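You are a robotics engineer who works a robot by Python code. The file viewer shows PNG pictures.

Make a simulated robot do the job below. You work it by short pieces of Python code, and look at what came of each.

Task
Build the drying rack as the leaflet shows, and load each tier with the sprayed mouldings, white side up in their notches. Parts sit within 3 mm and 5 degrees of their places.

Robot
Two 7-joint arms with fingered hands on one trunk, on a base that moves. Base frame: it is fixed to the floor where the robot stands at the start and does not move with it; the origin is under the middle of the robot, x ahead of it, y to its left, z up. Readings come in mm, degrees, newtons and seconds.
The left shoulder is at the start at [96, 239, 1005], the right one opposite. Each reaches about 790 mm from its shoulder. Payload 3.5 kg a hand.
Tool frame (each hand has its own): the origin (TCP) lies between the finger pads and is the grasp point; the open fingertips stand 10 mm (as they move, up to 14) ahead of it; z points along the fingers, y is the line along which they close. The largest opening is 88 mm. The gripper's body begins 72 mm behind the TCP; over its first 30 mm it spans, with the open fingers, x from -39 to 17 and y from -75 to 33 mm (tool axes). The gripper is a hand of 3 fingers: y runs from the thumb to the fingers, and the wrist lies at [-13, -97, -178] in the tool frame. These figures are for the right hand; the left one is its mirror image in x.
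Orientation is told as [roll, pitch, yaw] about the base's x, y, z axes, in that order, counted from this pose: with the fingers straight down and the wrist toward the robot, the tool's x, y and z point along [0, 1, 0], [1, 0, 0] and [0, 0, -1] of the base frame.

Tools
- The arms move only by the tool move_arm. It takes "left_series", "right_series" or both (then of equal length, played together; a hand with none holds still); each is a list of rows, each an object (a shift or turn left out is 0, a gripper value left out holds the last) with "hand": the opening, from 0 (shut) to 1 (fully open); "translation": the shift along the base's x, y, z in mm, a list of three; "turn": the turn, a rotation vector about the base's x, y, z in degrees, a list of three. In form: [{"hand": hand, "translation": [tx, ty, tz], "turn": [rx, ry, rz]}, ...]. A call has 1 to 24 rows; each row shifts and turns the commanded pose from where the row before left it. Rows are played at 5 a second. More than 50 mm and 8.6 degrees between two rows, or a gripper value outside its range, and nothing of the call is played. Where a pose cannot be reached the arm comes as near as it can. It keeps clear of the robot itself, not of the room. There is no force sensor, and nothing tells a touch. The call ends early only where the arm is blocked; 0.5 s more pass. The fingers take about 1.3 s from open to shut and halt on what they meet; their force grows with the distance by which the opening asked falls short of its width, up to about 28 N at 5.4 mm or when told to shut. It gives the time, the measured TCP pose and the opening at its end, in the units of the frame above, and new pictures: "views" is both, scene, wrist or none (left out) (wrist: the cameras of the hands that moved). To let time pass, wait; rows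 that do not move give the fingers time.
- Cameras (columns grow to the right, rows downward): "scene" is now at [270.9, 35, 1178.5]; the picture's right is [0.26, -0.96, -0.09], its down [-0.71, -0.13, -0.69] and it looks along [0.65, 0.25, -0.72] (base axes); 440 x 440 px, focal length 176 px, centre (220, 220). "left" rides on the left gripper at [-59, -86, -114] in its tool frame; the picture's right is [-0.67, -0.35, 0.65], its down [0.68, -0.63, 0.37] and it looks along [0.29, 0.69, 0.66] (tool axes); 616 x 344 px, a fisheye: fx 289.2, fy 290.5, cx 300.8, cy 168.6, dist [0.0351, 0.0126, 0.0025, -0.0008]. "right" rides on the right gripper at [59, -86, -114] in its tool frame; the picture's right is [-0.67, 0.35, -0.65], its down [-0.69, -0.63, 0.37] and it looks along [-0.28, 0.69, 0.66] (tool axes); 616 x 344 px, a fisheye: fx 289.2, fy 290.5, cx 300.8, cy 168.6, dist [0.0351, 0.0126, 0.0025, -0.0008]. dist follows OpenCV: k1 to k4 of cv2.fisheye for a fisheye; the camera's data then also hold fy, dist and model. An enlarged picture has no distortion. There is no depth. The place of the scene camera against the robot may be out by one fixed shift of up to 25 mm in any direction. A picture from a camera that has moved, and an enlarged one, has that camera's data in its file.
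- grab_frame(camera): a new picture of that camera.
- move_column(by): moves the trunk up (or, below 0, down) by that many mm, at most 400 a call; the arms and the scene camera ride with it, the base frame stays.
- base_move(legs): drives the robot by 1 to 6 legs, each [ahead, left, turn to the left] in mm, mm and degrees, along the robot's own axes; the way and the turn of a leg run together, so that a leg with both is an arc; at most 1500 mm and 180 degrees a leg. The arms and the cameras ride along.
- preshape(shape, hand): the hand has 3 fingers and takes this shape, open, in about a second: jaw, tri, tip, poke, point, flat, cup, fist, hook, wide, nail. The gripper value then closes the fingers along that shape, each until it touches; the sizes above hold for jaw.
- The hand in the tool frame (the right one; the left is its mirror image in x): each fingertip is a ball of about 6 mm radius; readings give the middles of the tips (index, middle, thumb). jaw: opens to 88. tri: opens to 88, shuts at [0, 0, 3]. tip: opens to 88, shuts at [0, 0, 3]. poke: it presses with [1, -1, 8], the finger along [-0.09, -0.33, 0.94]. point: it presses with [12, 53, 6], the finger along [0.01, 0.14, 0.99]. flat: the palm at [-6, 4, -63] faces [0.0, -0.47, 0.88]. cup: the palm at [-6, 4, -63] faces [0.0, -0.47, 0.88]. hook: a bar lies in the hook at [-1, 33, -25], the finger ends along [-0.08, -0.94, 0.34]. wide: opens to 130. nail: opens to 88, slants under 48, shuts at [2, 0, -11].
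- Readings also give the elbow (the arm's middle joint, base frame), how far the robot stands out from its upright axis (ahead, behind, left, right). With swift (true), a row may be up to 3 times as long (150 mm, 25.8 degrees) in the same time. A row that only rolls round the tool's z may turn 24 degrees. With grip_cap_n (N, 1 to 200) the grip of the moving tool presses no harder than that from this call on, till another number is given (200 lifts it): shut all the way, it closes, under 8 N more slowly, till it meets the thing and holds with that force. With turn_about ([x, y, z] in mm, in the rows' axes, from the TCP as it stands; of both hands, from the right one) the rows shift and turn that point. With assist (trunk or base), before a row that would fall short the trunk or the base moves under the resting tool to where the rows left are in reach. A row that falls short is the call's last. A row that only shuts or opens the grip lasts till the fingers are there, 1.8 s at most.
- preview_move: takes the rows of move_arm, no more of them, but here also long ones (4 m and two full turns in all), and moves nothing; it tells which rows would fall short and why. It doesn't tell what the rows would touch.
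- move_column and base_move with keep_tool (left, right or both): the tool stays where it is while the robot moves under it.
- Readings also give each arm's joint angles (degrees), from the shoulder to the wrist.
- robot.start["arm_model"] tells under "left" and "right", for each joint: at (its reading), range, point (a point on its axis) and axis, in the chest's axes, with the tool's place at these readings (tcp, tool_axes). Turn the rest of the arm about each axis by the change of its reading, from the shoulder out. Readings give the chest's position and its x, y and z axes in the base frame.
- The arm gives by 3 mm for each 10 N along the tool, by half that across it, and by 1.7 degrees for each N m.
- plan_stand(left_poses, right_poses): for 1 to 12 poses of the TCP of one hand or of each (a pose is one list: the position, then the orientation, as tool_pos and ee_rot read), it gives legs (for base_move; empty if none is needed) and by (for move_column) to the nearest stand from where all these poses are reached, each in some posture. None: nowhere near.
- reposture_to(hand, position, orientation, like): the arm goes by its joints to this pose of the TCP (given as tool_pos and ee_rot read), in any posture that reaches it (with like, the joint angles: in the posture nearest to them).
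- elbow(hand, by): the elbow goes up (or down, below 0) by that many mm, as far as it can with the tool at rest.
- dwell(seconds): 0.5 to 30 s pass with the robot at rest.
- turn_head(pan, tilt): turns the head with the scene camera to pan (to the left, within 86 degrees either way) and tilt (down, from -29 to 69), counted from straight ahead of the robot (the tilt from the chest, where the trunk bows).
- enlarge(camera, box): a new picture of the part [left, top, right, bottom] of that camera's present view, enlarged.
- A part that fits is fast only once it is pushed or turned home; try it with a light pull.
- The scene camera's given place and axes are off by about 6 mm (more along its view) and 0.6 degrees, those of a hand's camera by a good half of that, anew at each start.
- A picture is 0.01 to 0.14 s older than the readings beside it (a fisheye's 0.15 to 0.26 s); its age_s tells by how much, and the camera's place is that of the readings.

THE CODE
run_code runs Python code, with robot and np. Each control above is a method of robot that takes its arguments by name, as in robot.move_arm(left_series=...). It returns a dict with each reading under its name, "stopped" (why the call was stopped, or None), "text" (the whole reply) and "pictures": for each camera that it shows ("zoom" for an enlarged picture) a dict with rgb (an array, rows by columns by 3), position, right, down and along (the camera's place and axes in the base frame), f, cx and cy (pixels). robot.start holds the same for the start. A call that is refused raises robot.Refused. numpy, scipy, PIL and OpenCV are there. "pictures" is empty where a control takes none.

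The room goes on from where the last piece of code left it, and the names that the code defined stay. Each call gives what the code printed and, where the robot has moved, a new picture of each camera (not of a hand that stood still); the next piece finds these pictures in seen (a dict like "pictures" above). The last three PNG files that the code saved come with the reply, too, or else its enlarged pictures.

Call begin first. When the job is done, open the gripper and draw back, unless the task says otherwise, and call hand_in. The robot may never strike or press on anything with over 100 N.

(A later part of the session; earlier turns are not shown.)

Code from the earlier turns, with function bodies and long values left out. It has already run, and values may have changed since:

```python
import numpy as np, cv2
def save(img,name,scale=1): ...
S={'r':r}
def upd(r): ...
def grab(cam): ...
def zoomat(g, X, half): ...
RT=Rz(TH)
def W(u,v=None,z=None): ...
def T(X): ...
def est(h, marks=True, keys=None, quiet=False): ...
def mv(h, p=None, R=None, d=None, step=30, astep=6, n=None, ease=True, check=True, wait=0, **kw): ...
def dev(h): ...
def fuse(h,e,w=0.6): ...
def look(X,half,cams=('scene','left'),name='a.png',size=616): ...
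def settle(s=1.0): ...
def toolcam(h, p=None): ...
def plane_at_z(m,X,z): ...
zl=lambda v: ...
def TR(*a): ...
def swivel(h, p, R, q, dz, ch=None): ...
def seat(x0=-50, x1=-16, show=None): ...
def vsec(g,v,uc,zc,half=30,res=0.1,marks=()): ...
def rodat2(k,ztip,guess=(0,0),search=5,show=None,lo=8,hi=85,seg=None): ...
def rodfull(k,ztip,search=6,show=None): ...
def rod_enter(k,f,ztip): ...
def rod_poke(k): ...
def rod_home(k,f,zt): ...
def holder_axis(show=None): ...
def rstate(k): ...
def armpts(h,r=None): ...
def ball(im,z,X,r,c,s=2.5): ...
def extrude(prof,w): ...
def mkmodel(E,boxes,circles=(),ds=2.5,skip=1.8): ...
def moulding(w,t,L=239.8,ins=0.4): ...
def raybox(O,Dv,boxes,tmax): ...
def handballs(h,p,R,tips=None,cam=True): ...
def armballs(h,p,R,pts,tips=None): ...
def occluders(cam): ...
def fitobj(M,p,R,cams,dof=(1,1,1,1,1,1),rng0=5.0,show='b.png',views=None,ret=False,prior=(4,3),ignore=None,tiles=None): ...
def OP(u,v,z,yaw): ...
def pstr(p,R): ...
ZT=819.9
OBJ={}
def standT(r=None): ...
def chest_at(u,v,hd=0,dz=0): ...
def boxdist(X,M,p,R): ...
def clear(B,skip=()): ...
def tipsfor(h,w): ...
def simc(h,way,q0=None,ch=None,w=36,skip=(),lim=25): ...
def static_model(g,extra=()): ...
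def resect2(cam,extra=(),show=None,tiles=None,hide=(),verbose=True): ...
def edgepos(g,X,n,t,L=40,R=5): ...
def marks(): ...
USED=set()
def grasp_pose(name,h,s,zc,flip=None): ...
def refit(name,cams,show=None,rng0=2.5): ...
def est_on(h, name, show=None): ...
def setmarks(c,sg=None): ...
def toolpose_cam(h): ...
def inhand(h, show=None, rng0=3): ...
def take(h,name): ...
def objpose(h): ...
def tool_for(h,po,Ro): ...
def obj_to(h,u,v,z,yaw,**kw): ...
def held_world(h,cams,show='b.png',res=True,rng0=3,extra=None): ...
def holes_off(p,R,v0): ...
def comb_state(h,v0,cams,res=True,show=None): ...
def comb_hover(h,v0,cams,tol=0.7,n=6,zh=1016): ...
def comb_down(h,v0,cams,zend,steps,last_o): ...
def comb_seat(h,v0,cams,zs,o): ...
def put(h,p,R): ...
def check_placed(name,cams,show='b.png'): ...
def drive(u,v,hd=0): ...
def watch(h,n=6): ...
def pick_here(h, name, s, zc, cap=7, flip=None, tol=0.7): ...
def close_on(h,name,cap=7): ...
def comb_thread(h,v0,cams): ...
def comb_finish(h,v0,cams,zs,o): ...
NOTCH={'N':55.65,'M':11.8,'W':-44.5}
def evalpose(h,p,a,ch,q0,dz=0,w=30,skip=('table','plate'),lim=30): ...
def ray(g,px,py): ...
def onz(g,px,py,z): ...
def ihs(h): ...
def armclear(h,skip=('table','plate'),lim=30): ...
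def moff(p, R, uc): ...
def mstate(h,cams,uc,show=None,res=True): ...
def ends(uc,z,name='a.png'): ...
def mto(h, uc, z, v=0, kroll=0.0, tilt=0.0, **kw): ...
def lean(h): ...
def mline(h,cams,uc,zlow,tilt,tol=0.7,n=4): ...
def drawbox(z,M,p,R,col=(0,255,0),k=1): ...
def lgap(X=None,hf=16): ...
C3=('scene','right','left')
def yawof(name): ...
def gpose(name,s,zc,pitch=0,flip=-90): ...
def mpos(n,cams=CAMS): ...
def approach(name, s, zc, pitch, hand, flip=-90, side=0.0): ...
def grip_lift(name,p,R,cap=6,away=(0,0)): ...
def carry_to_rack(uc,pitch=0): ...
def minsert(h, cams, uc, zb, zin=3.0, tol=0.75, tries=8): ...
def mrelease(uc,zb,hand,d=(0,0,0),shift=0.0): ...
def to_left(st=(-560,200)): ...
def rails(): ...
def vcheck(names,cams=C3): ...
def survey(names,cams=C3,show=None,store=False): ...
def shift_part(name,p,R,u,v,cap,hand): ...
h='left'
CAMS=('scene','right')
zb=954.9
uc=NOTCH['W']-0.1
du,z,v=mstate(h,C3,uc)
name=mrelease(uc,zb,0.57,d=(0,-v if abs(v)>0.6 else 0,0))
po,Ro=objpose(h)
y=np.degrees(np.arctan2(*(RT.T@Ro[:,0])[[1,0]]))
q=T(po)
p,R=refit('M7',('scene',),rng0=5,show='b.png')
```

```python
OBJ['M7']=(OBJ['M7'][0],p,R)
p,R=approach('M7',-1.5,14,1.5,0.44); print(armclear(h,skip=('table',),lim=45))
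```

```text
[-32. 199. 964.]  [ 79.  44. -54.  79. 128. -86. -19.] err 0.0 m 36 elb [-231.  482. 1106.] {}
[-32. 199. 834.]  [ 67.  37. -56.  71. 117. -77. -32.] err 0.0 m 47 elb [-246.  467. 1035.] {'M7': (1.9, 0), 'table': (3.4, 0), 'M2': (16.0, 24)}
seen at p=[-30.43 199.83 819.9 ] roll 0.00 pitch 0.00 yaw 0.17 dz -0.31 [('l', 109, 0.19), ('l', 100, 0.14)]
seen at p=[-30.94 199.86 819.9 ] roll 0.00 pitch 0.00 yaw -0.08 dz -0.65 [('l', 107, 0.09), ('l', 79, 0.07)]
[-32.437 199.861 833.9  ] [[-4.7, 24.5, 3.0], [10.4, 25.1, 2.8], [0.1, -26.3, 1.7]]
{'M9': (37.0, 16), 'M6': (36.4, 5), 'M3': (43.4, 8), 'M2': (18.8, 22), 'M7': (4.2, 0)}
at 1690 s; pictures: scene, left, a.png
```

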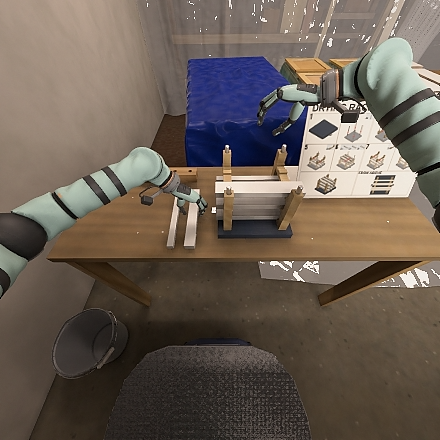

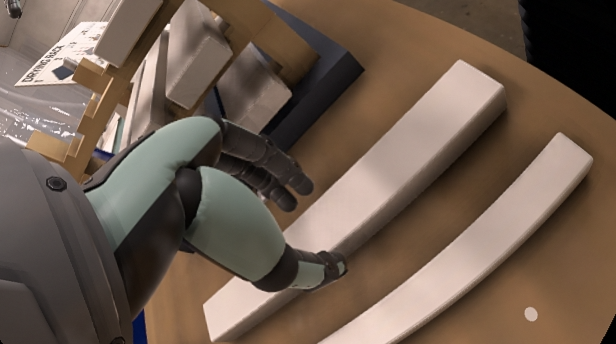

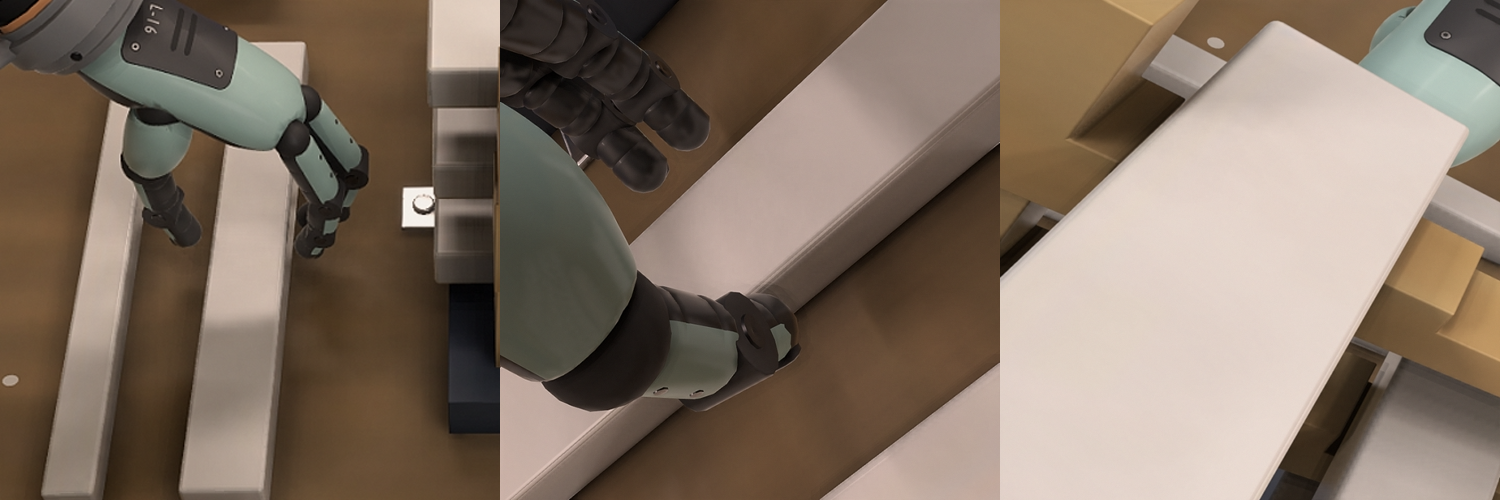

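```python
grip_lift('M7',p,R,6,(0,20))
uc=NOTCH['M']-0.1; carry_to_rack(uc,1.5)
mstate(h,CAMS,uc,res='v')
mto(h,uc+1,1005,step=10,astep=1.5,wait=0.6); mstate(h,CAMS,uc)
mto(h,uc,zb+24,step=8,astep=1.5,wait=0.6); mstate(h,CAMS,uc); mstate(h,C3,uc,show='b.png'); print(lean(h))
```

```text
(array([ 0.3, -1.9,  0.6]), array([ 0.  , -0.  , -0.11]))
closed 27.4 [[-5.2, 18.9, 2.5], [9.7, 18.8, 3.3], [-0.5, -20.8, 2.5]]
((array([ 0.91, -0.94, -0.92]), array([ 0.88, -0.14, -0.26])), [('l', 95, 0.05), ('l', 57, 0.05)])
t=1696.2 p [ 2.42 -0.61 13.25] rpy(world) [0.8  0.7  0.12] [('l', 96, 0.07), ('l', 64, 0.05)] tips [[-5.2, 18.9, 2.5], [9.8, 21.1, 3.0], [-0.5, -20.8, 2.5]]
t=1698.8 p [ 2.56 -0.74 13.13] rpy(world) [0.9  0.83 0.08] [('l', 97, 0.07), ('l', 65, 0.07)] tips [[-5.2, 18.9, 2.5], [9.8, 21.1, 3.0], [-0.5, -20.8, 2.5]]
t=1708.4 p [ 2.14 -0.5  13.61] rpy(world) [ 1.01  0.96 90.41] [('l', 94, 0.05), ('l', 54, 0.05)] tips [[-5.2, 18.9, 2.5], [11.0, 19.1, 3.7], [-0.5, -20.8, 2.5]]
stand [-552.5 -133.7    0. ]
t=1712.7 p [ 2.12 -0.49 13.63] rpy(world) [ 1.17  0.98 90.19] [('l', 93, 0.06), ('l', 58, 0.05)] tips [[-5.2, 18.9, 2.5], [11.0, 19.1, 3.7], [-0.5, -20.8, 2.5]]
t=1714.9 p [ 1.93 -0.4  13.81] rpy(world) [ 1.18  0.1  90.11] [('l', 92, 0.07), ('l', 55, 0.04)] tips [[-5.2, 18.9, 2.5], [11.0, 19.1, 3.7], [-0.5, -20.8, 2.5]] [ 1.   1.8 -0.4]
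t=1714.9 stopped=None base=[147.2, -55.4, 8.0] chest=[165.7, -53.1, 1141.9]
 left pos=[686.4, 154.1, 1056.0] rot=[1.1, 1.6, 7.8] w=27.2 q=[100.1, 59.3, -73.0, 103.0, 98.2, -94.1, 96.2] elbow=[412.7, 376.9, 1221.8]
resect2 scene [ 0.07 -0.15  0.71 -0.04 -0.02  0.02] [('s', 257, 0.18), ('s', 148, 0.14), ('s', 334, 0.18), ('s', 182, 0.1), ('s', 262, 0.12)]
resect2 right [ 1.1   0.53  1.18 -0.05 -0.01  0.15] [('r', 481, 0.14), ('r', 474, 0.15), ('r', 320, 0.15), ('r', 451, 0.18), ('r', 304, 0.16)]
t=1715 du(L,R) [-0.78 -0.37] z [1044.65 1044.02] v 0.74 roll 0.2 [('s', 80, 0.17), ('s', 90, 0.12), ('r', 62, 0.07), ('r', 50, 0.05)] {}
t=1717 du(L,R) [1.46 0.8 ] z [1005.13 1005.8 ] v 0.20 roll 0.3 [('s', 82, 0.1), ('s', 95, 0.09), ('r', 85, 0.06), ('r', 60, 0.04)] {}
t=1719 du(L,R) [0.66 1.38] z [978.57 979.11] v -1.19 roll -1.9 [('s', 82, 0.07), ('s', 96, 0.16), ('r', 84, 0.08), ('r', 56, 0.04)] {'M1': (15.7, 22)}
t=1719 du(L,R) [0.54 1.33] z [978.52 979.02] v -1.18 roll -2.0 [('s', 83, 0.08), ('s', 98, 0.16), ('r', 81, 0.11), ('r', 56, 0.05), ('l', 95, 0.11), ('l', 58, 0.13)] {'M1': (15.7, 22)}
[ 1.   1.8 -0.3]
at 1719 s; pictures: scene, right, left, b.png
```

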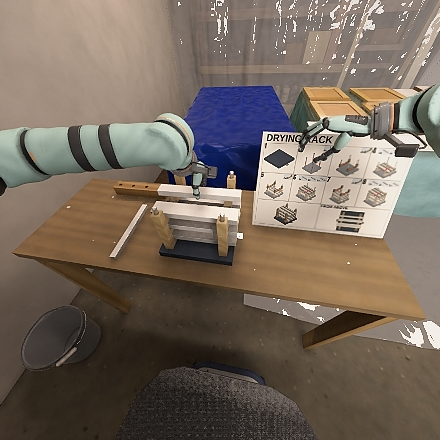

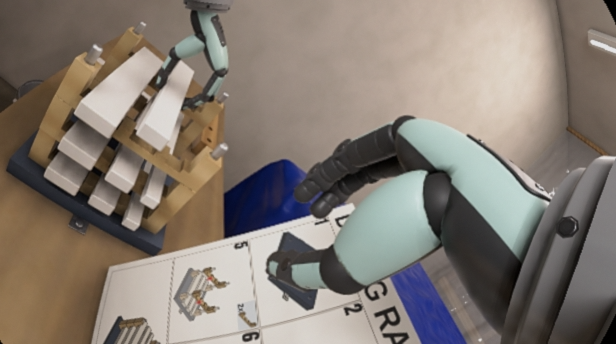

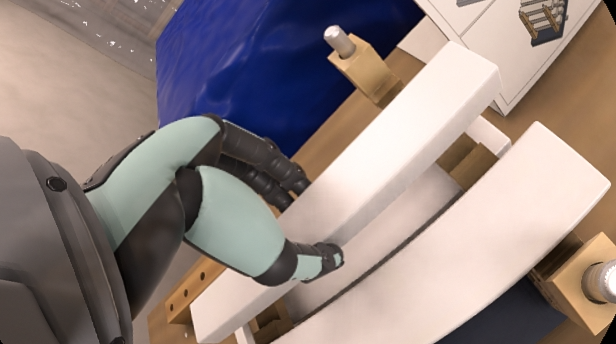

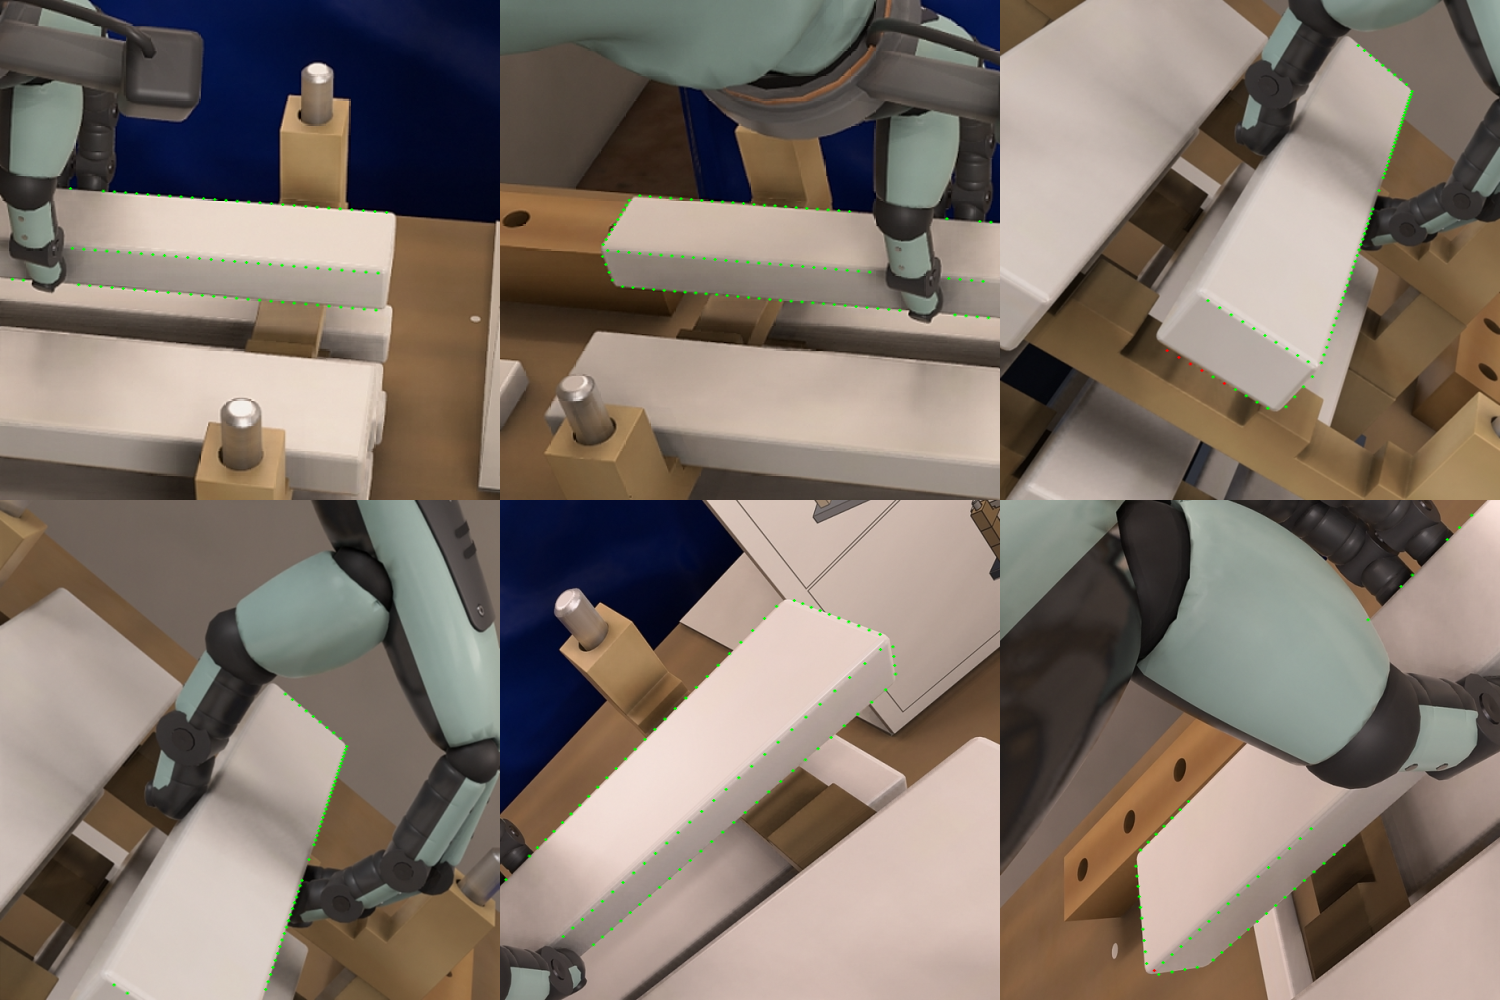

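```python
upd(robot.move_arm(left_series=[{'hand':0.0}],grip_cap_n=5)); settle(0.6); mstate(h,C3,uc)
ok=minsert(h,C3,uc,zb,zin=3.0); print(ok,lean(h),dev(h))
save(np.hstack([lgap((uc-16,84,zb+7),18),lgap((uc-16,-84,zb+7),18),cv2.resize(zoomat(grab('right'),W(uc-15,-30,zb+12),55)['rgb'],(500,500))]),'a.png')
```

```text
t=1720 du(L,R) [-0.4   1.68] z [977.59 980.74] v -1.05 roll -0.8 [('s', 83, 0.15), ('s', 98, 0.2), ('r', 84, 0.16), ('r', 57, 0.03), ('l', 94, 0.13), ('l', 59, 0.1)] {'M1': (15.7, 22)}
t=1722 du(L,R) [-0.43 -1.31] z [964.88 964.17] v 0.25 roll -0.4 [('s', 80, 0.12), ('s', 99, 0.15), ('r', 83, 0.06), ('r', 52, 0.1), ('l', 95, 0.04), ('l', 58, 0.07)] {'M1': (7.2, 22)}
t=1723 du(L,R) [0.75 0.94] z [964.66 964.85] v -0.68 roll -0.7 [('s', 87, 0.14), ('s', 102, 0.13), ('r', 89, 0.07), ('r', 56, 0.12), ('l', 96, 0.05), ('l', 64, 0.09)] {'M1': (8.0, 22)}
t=1724 du(L,R) [0.03 1.83] z [961.22 966.28] v 0.01 roll 0.1 [('s', 86, 0.13), ('s', 101, 0.15), ('r', 88, 0.1), ('r', 56, 0.08), ('l', 97, 0.12), ('l', 59, 0.09)] {'M1': (7.1, 22)}
t=1725 du(L,R) [-1.12 -0.82] z [964.73 964.63] v 0.39 roll 1.7 [('s', 74, 0.13), ('s', 100, 0.07), ('r', 86, 0.04), ('r', 54, 0.03), ('l', 95, 0.12), ('l', 60, 0.1)] {'M1': (6.3, 22)}
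t=1726 du(L,R) [ 4.21 -4.01] z [964.72 961.96] v 0.26 roll 3.0 [('s', 76, 0.08), ('s', 100, 0.13), ('r', 86, 0.1), ('r', 54, 0.1), ('l', 96, 0.05), ('l', 62, 0.11)] {'M1': (6.8, 22)}
t=1728 du(L,R) [-3.47  3.1 ] z [966.7  963.82] v 0.31 roll 0.3 [('s', 95, 0.18), ('s', 99, 0.15), ('r', 115, 0.2), ('r', 70, 0.08), ('l', 94, 0.06), ('l', 56, 0.1)] {'M1': (7.0, 22)}
t=1729 du(L,R) [0.09 0.2 ] z [963.32 963.53] v -1.18 roll 1.3 [('s', 85, 0.07), ('s', 101, 0.11), ('r', 89, 0.05), ('r', 55, 0.05), ('l', 97, 0.09), ('l', 67, 0.09)] {'M1': (6.9, 22)}
t=1730 du(L,R) [0.54 0.9 ] z [958.06 957.94] v -0.12 roll 0.3 [('s', 79, 0.09), ('s', 94, 0.16), ('r', 84, 0.07), ('r', 52, 0.06), ('l', 89, 0.06), ('l', 62, 0.12)] {'M1': (4.6, 23)}
True [ 1.7  1.8 -0.9] (array([ 1.2, -0.6, -0.9]), array([ 0.02, -0.01,  0.12]))
at 1730 s; pictures: scene, left, a.png
```

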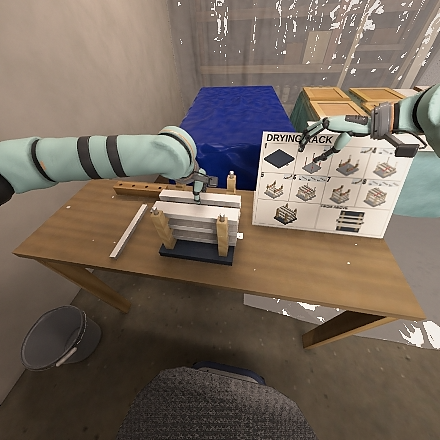

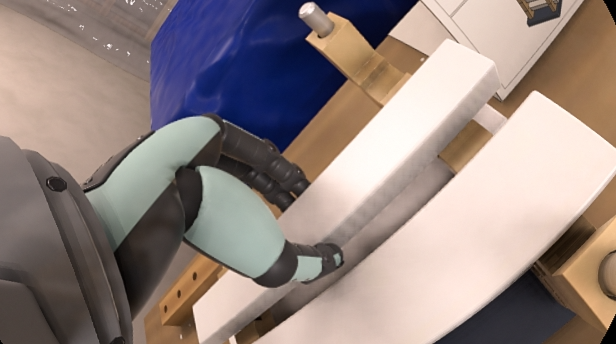

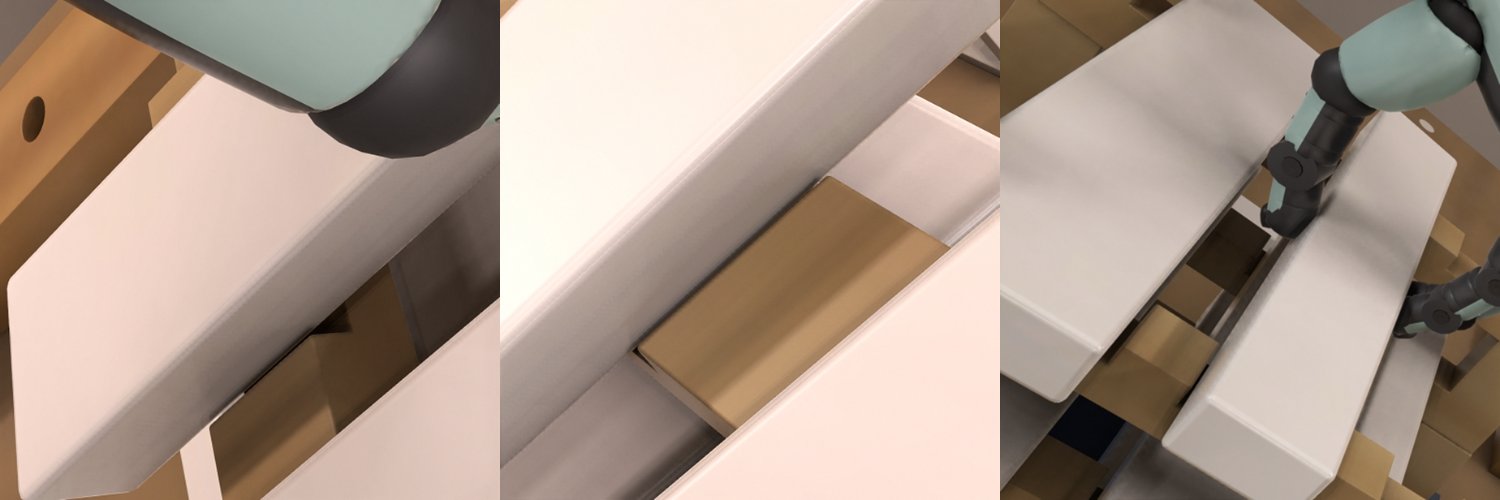

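```python
mv(h,d=[-0.5,0,-2.6],n=2,ease=False,wait=0.5); du,z,v=mstate(h,C3,uc); print(dev(h))
name=mrelease(uc,zb,0.405,d=(0,-v if abs(v)>0.6 else 0,0),shift=0.3)
survey(('M1',name),show=name)
```

```text
t=1732 du(L,R) [-0.39 -0.13] z [956.26 955.8 ] v 0.06 roll 2.0 [('s', 73, 0.15), ('s', 93, 0.24), ('r', 85, 0.05), ('r', 52, 0.02), ('l', 89, 0.07), ('l', 56, 0.12)] {'M1': (3.5, 23)}
(array([ 1. , -0.5, -0.8]), array([ 0.02, -0.01,  0.12]))
[[-5.3, 23.8, 4.3], [9.1, 24.3, 4.6], [-0.2, -25.4, 2.3]] (array([-0.8, -0.4, -0.5]), array([ 0.02, -0.01,  0.12]))
M1 p=[-45.09  -0.41 955.85] roll 0.16 pitch -0.06 yaw 89.88 [('s', 84, 0.1), ('s', 102, 0.13), ('r', 167, 0.19), ('r', 130, 0.1), ('l', 40, 0.02)]
M7 p=[ 10.92   0.26 955.39] roll 0.62 pitch -0.14 yaw 90.22 [('s', 95, 0.12), ('s', 113, 0.1), ('r', 92, 0.11), ('r', 59, 0.07), ('l', 101, 0.14), ('l', 70, 0.07)]
at 1739 s; pictures: scene, left, b.png
```

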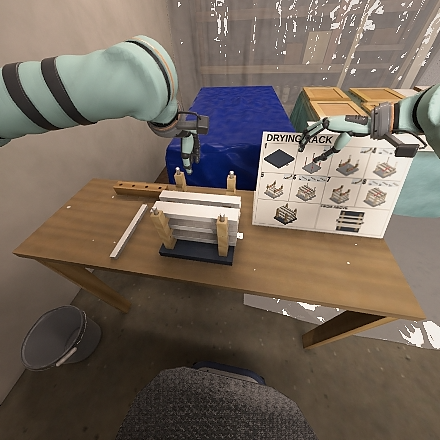

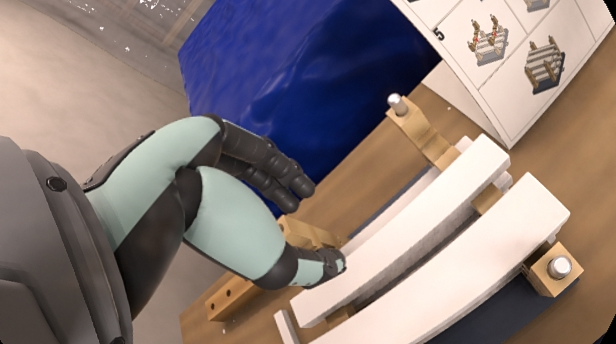

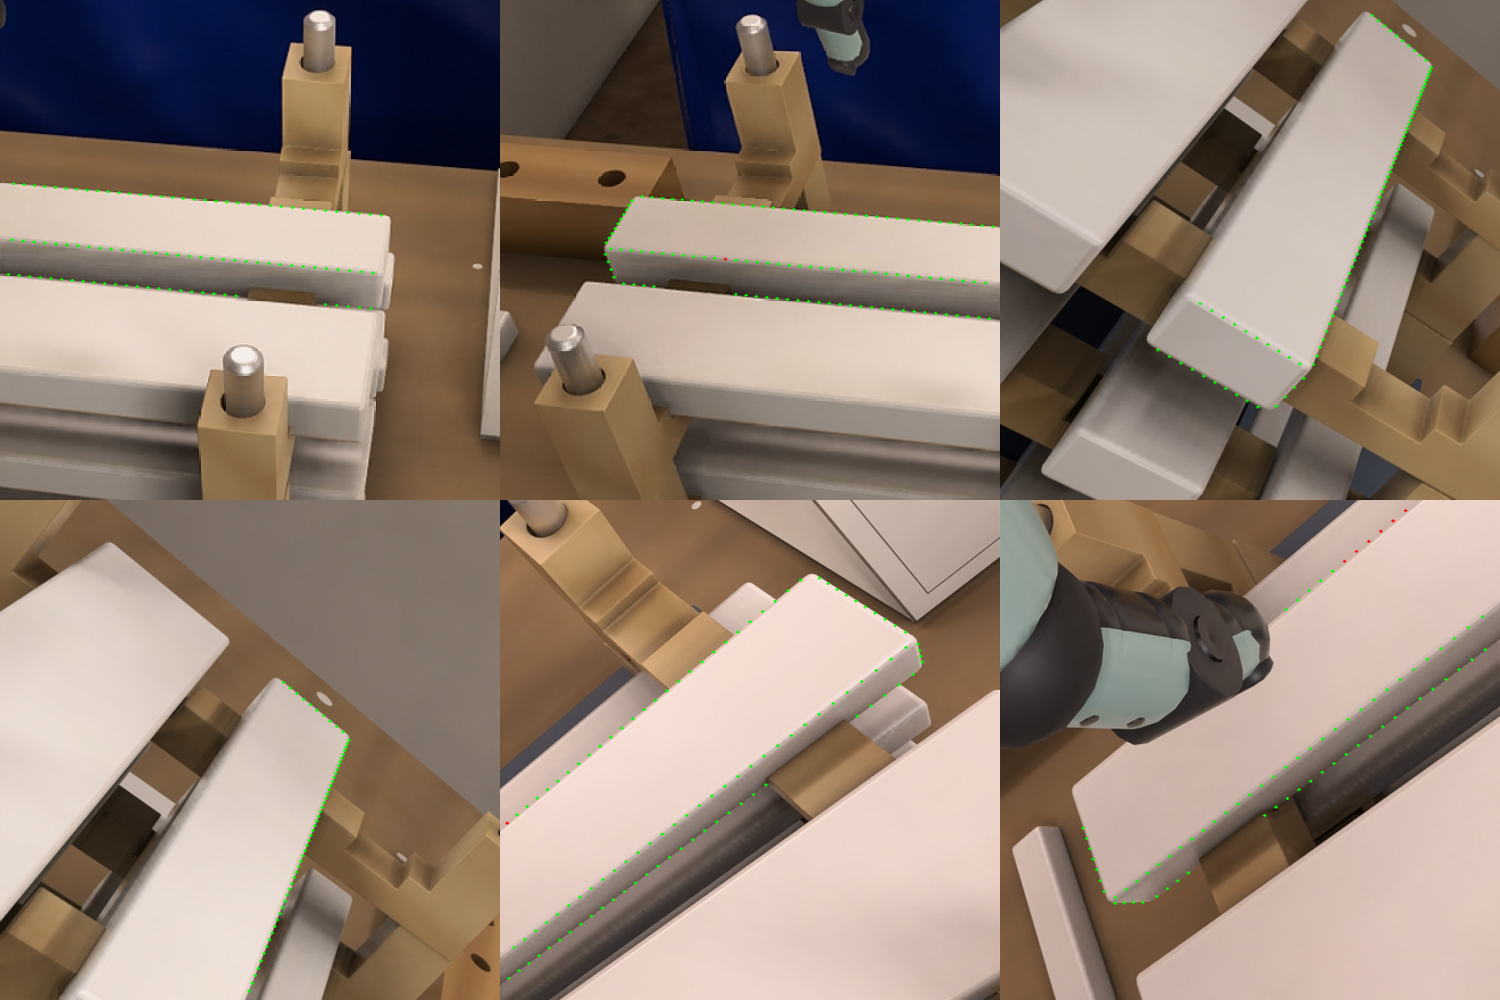

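```python
OBJ['M7']=(OBJ['M7'][0],)+OP(11.0,0.2,955.1,90.2)
to_left((-560,200))
p,R=approach('M2',-1.5,13.0,2,0.34)
```

```text
stand [-558.3  202.1   -0.3]
[-32. 260. 963.]  [ 78.  45. -55.  86. 124. -84. -13.] err 0.0 m 40 elb [-211.  562. 1103.] {}
[-32. 260. 833.]  [ 65.  38. -56.  79. 112. -74. -25.] err 0.0 m 52 elb [-228.  550. 1030.] {'M2': (3.5, 11), 'table': (2.3, 0)}
seen at p=[-30.26 259.44 819.9 ] roll 0.00 pitch 0.00 yaw 1.21 dz 0.26 [('l', 101, 0.08), ('l', 105, 0.03)]
seen at p=[-29.67 260.11 819.9 ] roll 0.00 pitch 0.00 yaw 1.40 dz 0.43 [('l', 101, 0.09), ('l', 70, 0.1)]
[-31.165 260.075 832.9  ] [[-4.8, 19.7, 2.9], [8.9, 21.5, 2.9], [-0.4, -22.2, 2.2]]
at 1754 s; pictures: scene, right, left, a.png
```

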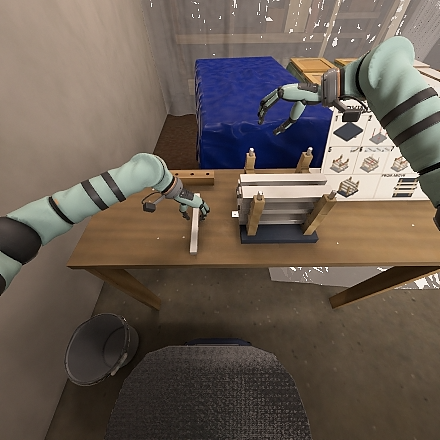

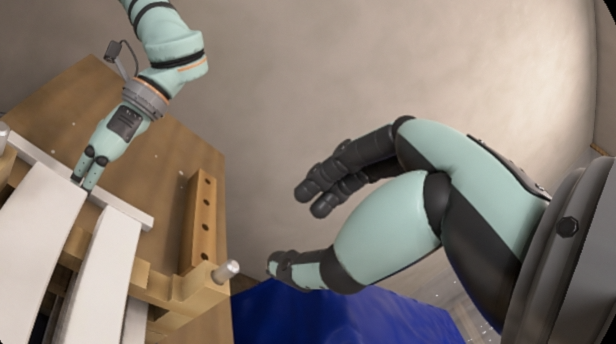

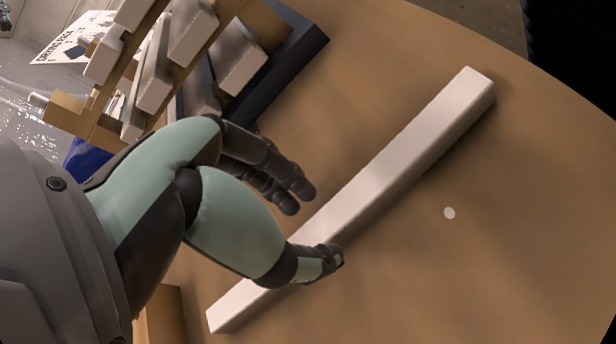

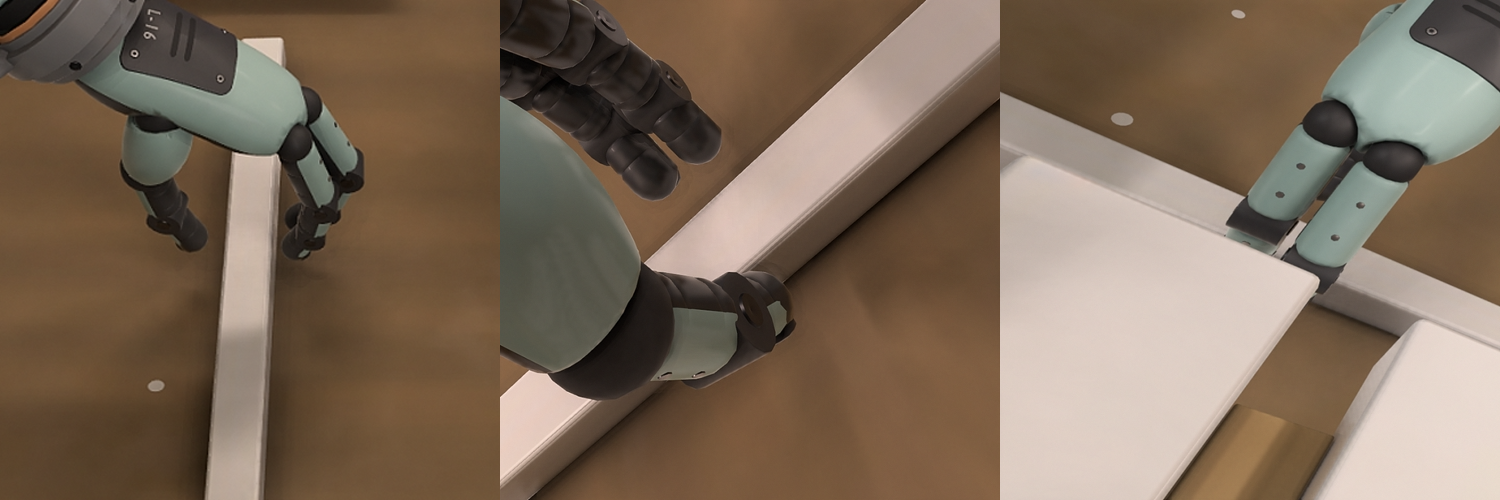

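```python
grip_lift('M2',p,R,6,(0,10))
uc=NOTCH['N']+0.1; carry_to_rack(uc,2)
mstate(h,CAMS,uc,res='v')
mto(h,uc-1,1005,step=10,astep=1.5,wait=0.6); mstate(h,CAMS,uc)
mto(h,uc,zb+24,step=8,astep=1.5,wait=0.6); mstate(h,CAMS,uc); mstate(h,C3,uc,show='b.png'); print(lean(h))
```

```text
(array([-0.9, -1.4, -0.1]), array([ 0. , -0.1, -0.3]))
closed 19.1 [[-5.1, 12.4, 3.3], [9.4, 13.7, 3.1], [-0.3, -15.9, 2.3]]
((array([ 0.24, -0.62,  0.34]), array([ 0.51,  0.57, -0.16])), [('l', 91, 0.02), ('l', 61, 0.14)])
t=1759.9 p [ 1.78 -0.33 13.17] rpy(world) [0.63 0.5  1.57] [('l', 89, 0.03), ('l', 55, 0.11)] tips [[-5.1, 12.4, 3.3], [9.4, 13.7, 3.1], [-0.3, -15.9, 2.3]]
t=1762.5 p [ 1.93 -0.48 13.09] rpy(world) [0.85 0.64 1.48] [('l', 90, 0.03), ('l', 57, 0.07)] tips [[-5.1, 12.4, 3.3], [9.4, 13.7, 3.1], [-0.3, -15.9, 2.3]]
t=1771.3 p [ 1.56 -0.28 14.26] rpy(world) [ 1.79  0.24 91.45] [('l', 90, 0.05), ('l', 52, 0.07)] tips [[-5.1, 12.4, 3.3], [8.8, 13.2, 3.1], [0.2, -16.6, 1.7]]
stand [-555.4 -141.2   -0.2]
t=1775.8 p [ 1.21 -0.11 14.43] rpy(world) [ 1.33  0.16 92.07] [('l', 91, 0.07), ('l', 52, 0.09)] tips [[-5.1, 12.4, 3.3], [8.8, 13.2, 3.1], [0.2, -16.6, 1.7]]
t=1778.2 p [ 1.89 -0.53 13.88] rpy(world) [ 1.34  0.7  89.72] [('l', 90, 0.03), ('l', 53, 0.07)] tips [[-5.1, 12.4, 3.3], [8.8, 13.2, 3.1], [0.2, -16.6, 1.7]] [ 0.1  2.  -2.2]
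t=1778.2 stopped=None base=[145.4, -63.1, 7.8] chest=[165.9, -60.4, 1142.5]
 left pos=[729.8, 160.5, 1058.0] rot=[0.4, 1.9, 6.2] w=15.8 q=[99.1, 55.9, -72.0, 91.3, 97.5, -89.3, 84.6] elbow=[424.6, 359.5, 1214.3]
resect2 scene [ 0.46 -0.28  0.89 -0.08 -0.03 -0.  ] [('s', 257, 0.13), ('s', 185, 0.15), ('s', 260, 0.13), ('s', 211, 0.13), ('s', 316, 0.12)]
resect2 right [-0.46 -0.22 -0.95 -0.01 -0.01  0.11] [('r', 365, 0.19), ('r', 424, 0.19), ('r', 322, 0.14), ('r', 438, 0.17), ('r', 294, 0.14)]
t=1778 du(L,R) [-3.74 -2.21] z [1046.31 1047.66] v -0.54 roll 1.7 [('s', 80, 0.08), ('s', 87, 0.08), ('r', 119, 0.13), ('r', 111, 0.13)] {}
t=1781 du(L,R) [ 1.13 -0.96] z [1004.44 1005.38] v 0.73 roll 2.2 [('s', 86, 0.07), ('s', 96, 0.08), ('r', 125, 0.12), ('r', 97, 0.11)] {}
t=1782 du(L,R) [-1.43 -1.22] z [978.7  979.75] v 1.12 roll 1.6 [('s', 82, 0.17), ('s', 95, 0.12), ('r', 123, 0.1), ('r', 90, 0.09)] {'M7': (14.8, 22)}
t=1782 du(L,R) [-0.43 -0.57] z [978.23 979.32] v 1.48 roll -2.7 [('s', 85, 0.13), ('s', 94, 0.21), ('r', 124, 0.05), ('r', 90, 0.06), ('l', 90, 0.13), ('l', 58, 0.2)] {'M7': (14.8, 22)}
[ 0.8  2.1 -2. ]
at 1783 s; pictures: scene, right, left, b.png
```

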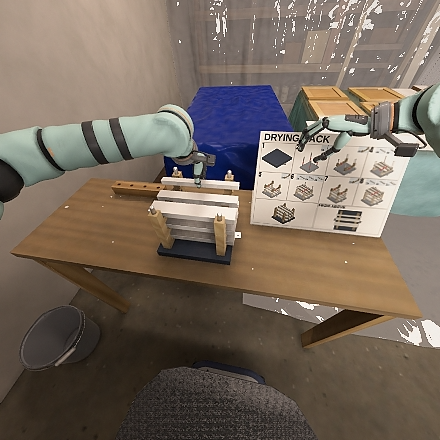

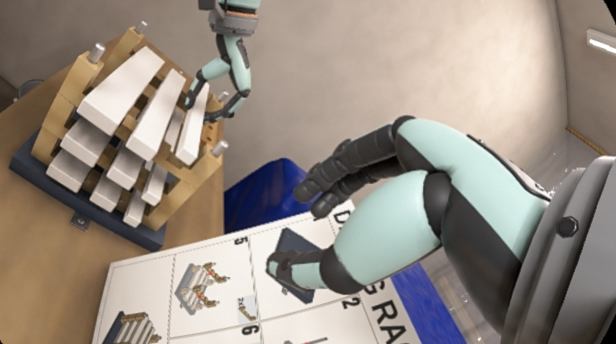

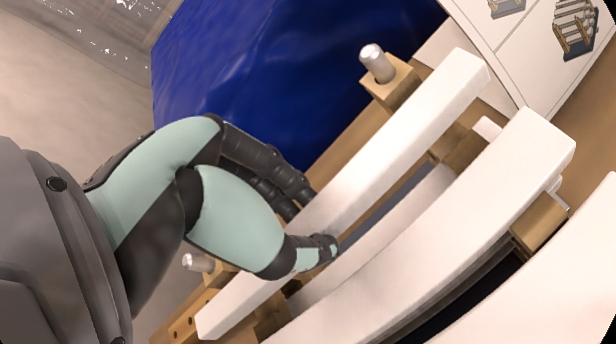

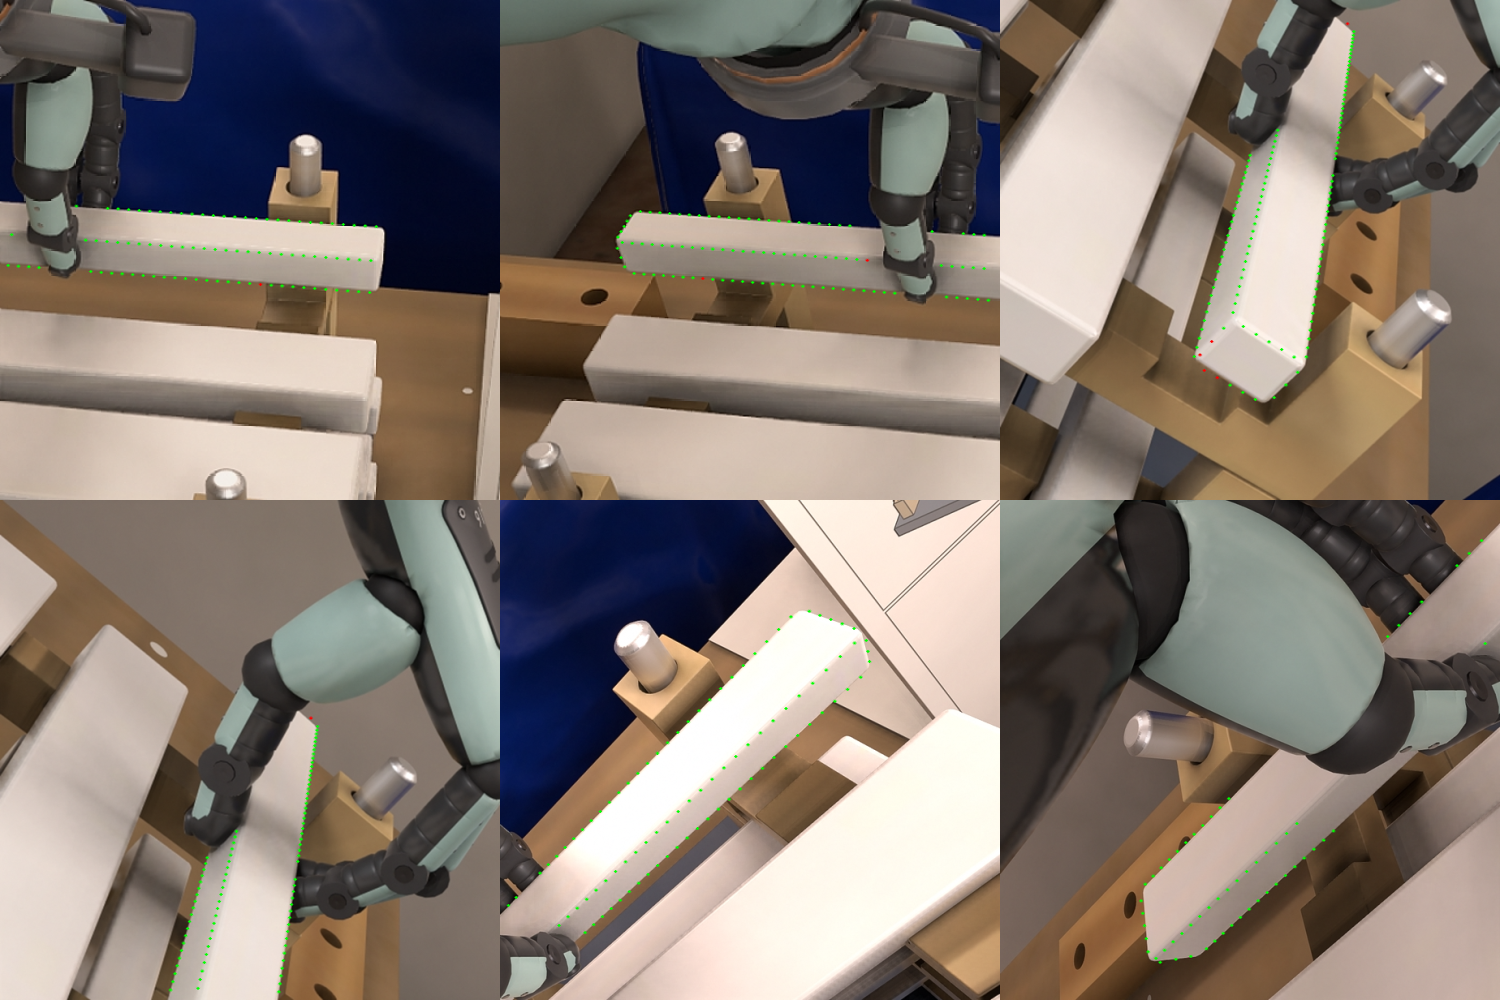

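```python
upd(robot.move_arm(left_series=[{'hand':0.0}],grip_cap_n=4)); settle(0.6); mstate(h,CAMS,uc)
ok=minsert(h,CAMS,uc,zb,zin=3.0,tol=0.8); print(ok,lean(h),dev(h))
save(np.hstack([lgap((uc-10,84,zb+7),18),lgap((uc-10,-84,zb+7),18),cv2.resize(zoomat(grab('right'),W(uc-15,-30,zb+12),55)['rgb'],(500,500))]),'a.png')
```

```text
t=1784 du(L,R) [ 2.56 -3.1 ] z [978.57 977.19] v 1.73 roll 2.2 [('s', 88, 0.17), ('s', 98, 0.15), ('r', 128, 0.07), ('r', 92, 0.07)] {'M7': (15.5, 22)}
t=1786 du(L,R) [-0.59 -0.15] z [966.88 966.14] v -2.25 roll -1.7 [('s', 84, 0.2), ('s', 95, 0.23), ('r', 122, 0.05), ('r', 82, 0.05)] {'M7': (8.8, 23)}
t=1787 du(L,R) [-0.06  0.22] z [962.64 962.14] v 1.62 roll 2.2 [('s', 87, 0.14), ('s', 100, 0.16), ('r', 127, 0.09), ('r', 86, 0.07)] {'M7': (8.0, 23)}
t=1788 du(L,R) [0.34 0.52] z [965.53 966.51] v -0.74 roll -1.6 [('s', 88, 0.23), ('s', 99, 0.19), ('r', 126, 0.07), ('r', 85, 0.05)] {'M7': (8.9, 23)}
t=1789 du(L,R) [-0.84  1.06] z [955.25 957.37] v -0.00 roll -1.9 [('s', 79, 0.14), ('s', 87, 0.17), ('r', 124, 0.05), ('r', 80, 0.05)] {'M7': (4.6, 24)}
True [-0.1  2.1 -0.3] (array([-2.6, -2.1,  0.7]), array([0.06, 0.05, 0.22]))
at 1789 s; pictures: scene, left, a.png
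```

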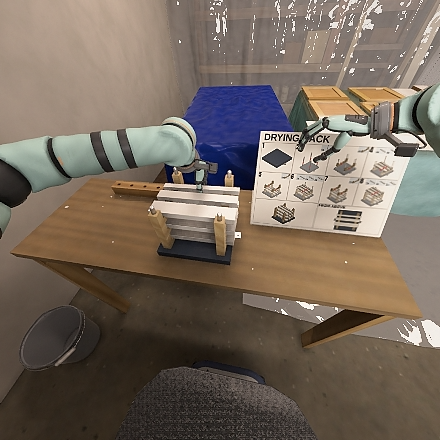

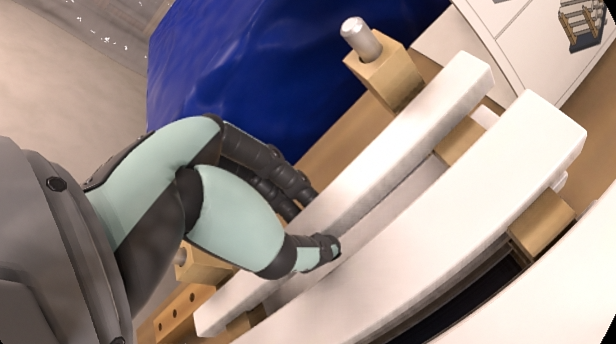

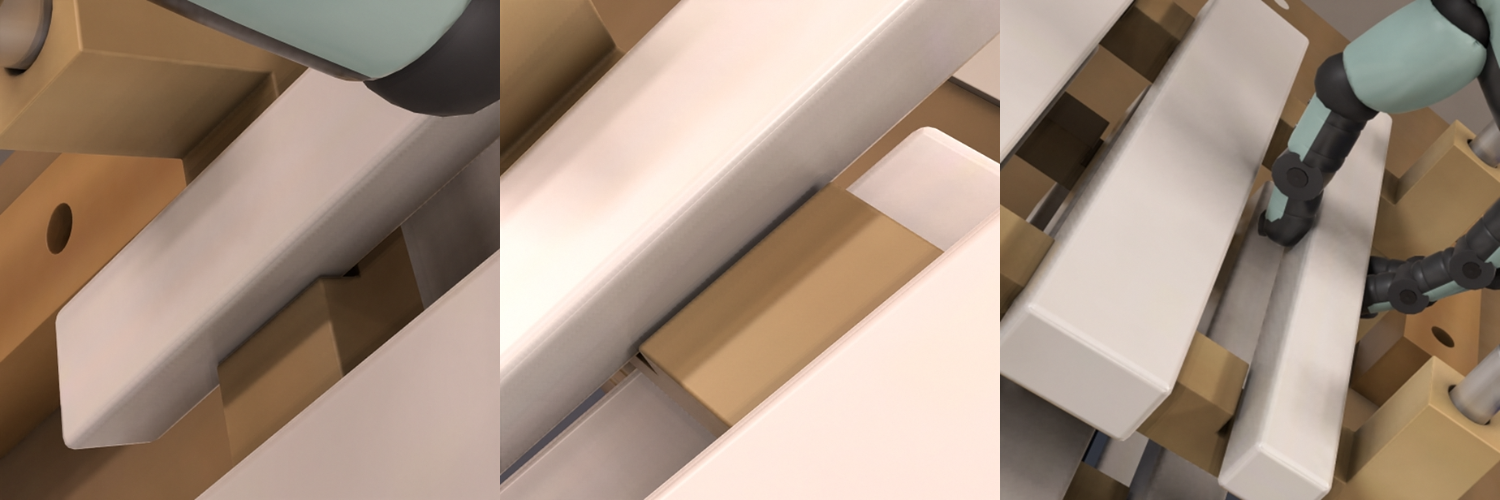

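```python
mv(h,d=[0,0,-1.5],n=2,ease=False,wait=0.5); du,z,v=mstate(h,CAMS,uc); print(dev(h))
name=mrelease(uc,zb,0.275,d=(0,0,0),shift=0.3)
survey(('E','F','M1','M7',name),show=name)
vcheck(('M1','M7','M2'))
```

```text
t=1790 du(L,R) [-1.62 -0.1 ] z [955.08 955.15] v -0.28 roll 1.6 [('s', 68, 0.11), ('s', 66, 0.08), ('r', 126, 0.1), ('r', 86, 0.1)] {'M7': (3.7, 24)}
(array([-0.9, -1.2, -0.6]), array([0.06, 0.05, 0.22]))
[[-4.3, 17.4, 4.3], [9.1, 17.7, 3.7], [0.2, -18.8, 2.7]] (array([-0.9, -1.3, -0.6]), array([0.06, 0.05, 0.22]))
E p=[  0.2  -84.29 943.84] roll 0.24 pitch -0.01 yaw 0.02 [('s', 132, 0.11), ('s', 115, 0.14), ('r', 121, 0.09), ('r', 126, 0.16), ('l', 67, 0.09), ('l', 78, 0.07)]
F p=[ -0.58  84.46 943.83] roll 0.28 pitch -0.04 yaw -0.06 [('s', 151, 0.12), ('s', 179, 0.11), ('r', 125, 0.1), ('r', 147, 0.14), ('l', 13, 0.07)]
M1 p=[-45.22  -0.41 955.77] roll 0.63 pitch -0.06 yaw 89.90 [('s', 84, 0.04), ('s', 100, 0.13), ('r', 169, 0.22), ('r', 133, 0.16), ('l', 40, 0.08)]
M7 p=[ 10.95   0.26 955.46] roll 0.61 pitch -0.10 yaw 90.20 [('s', 95, 0.11), ('s', 113, 0.13), ('r', 92, 0.11), ('r', 59, 0.04), ('l', 102, 0.09), ('l', 80, 0.15)]
M2 p=[ 55.39  -0.2  954.78] roll 0.26 pitch -0.05 yaw 90.56 [('s', 69, 0.11), ('s', 81, 0.08), ('r', 160, 0.07), ('r', 144, 0.09), ('l', 96, 0.16), ('l', 38, 0.28)]
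resect2 scene [ 0.47 -0.3   0.88 -0.08 -0.04 -0.  ] [('s', 195, 0.09), ('s', 161, 0.12), ('s', 262, 0.13), ('s', 211, 0.13), ('s', 317, 0.12)]
resect2 right [-0.79 -0.36 -0.97  0.01  0.04  0.1 ] [('r', 299, 0.15), ('r', 345, 0.18), ('r', 320, 0.13), ('r', 437, 0.17), ('r', 296, 0.16)]
resect2 left [ 1.   -0.72  0.08 -0.04 -0.14  0.05] [('l', 34, 0.09), ('l', 90, 0.11), ('l', 335, 0.17), ('l', 155, 0.1)]
M1 [('scene', [-44.72, -0.1], [0.13, 0.07]), ('right', [-44.59, 0.17], [0.07, 0.08]), ('left', [-44.82, -0.49], [0.0])]
M7 [('scene', [11.21, 0.54], [0.15, 0.09]), ('right', [11.14, 0.81], [0.05, 0.03]), ('left', [11.3, 0.08], [0.17, 0.16])]
M2 [('scene', [55.24, -0.29], [0.1, 0.08]), ('right', [55.31, 0.39], [0.09, 0.07]), ('left', [55.74, -0.21], [0.12, 0.14])]
at 1799 s; pictures: scene, left, b.png
```

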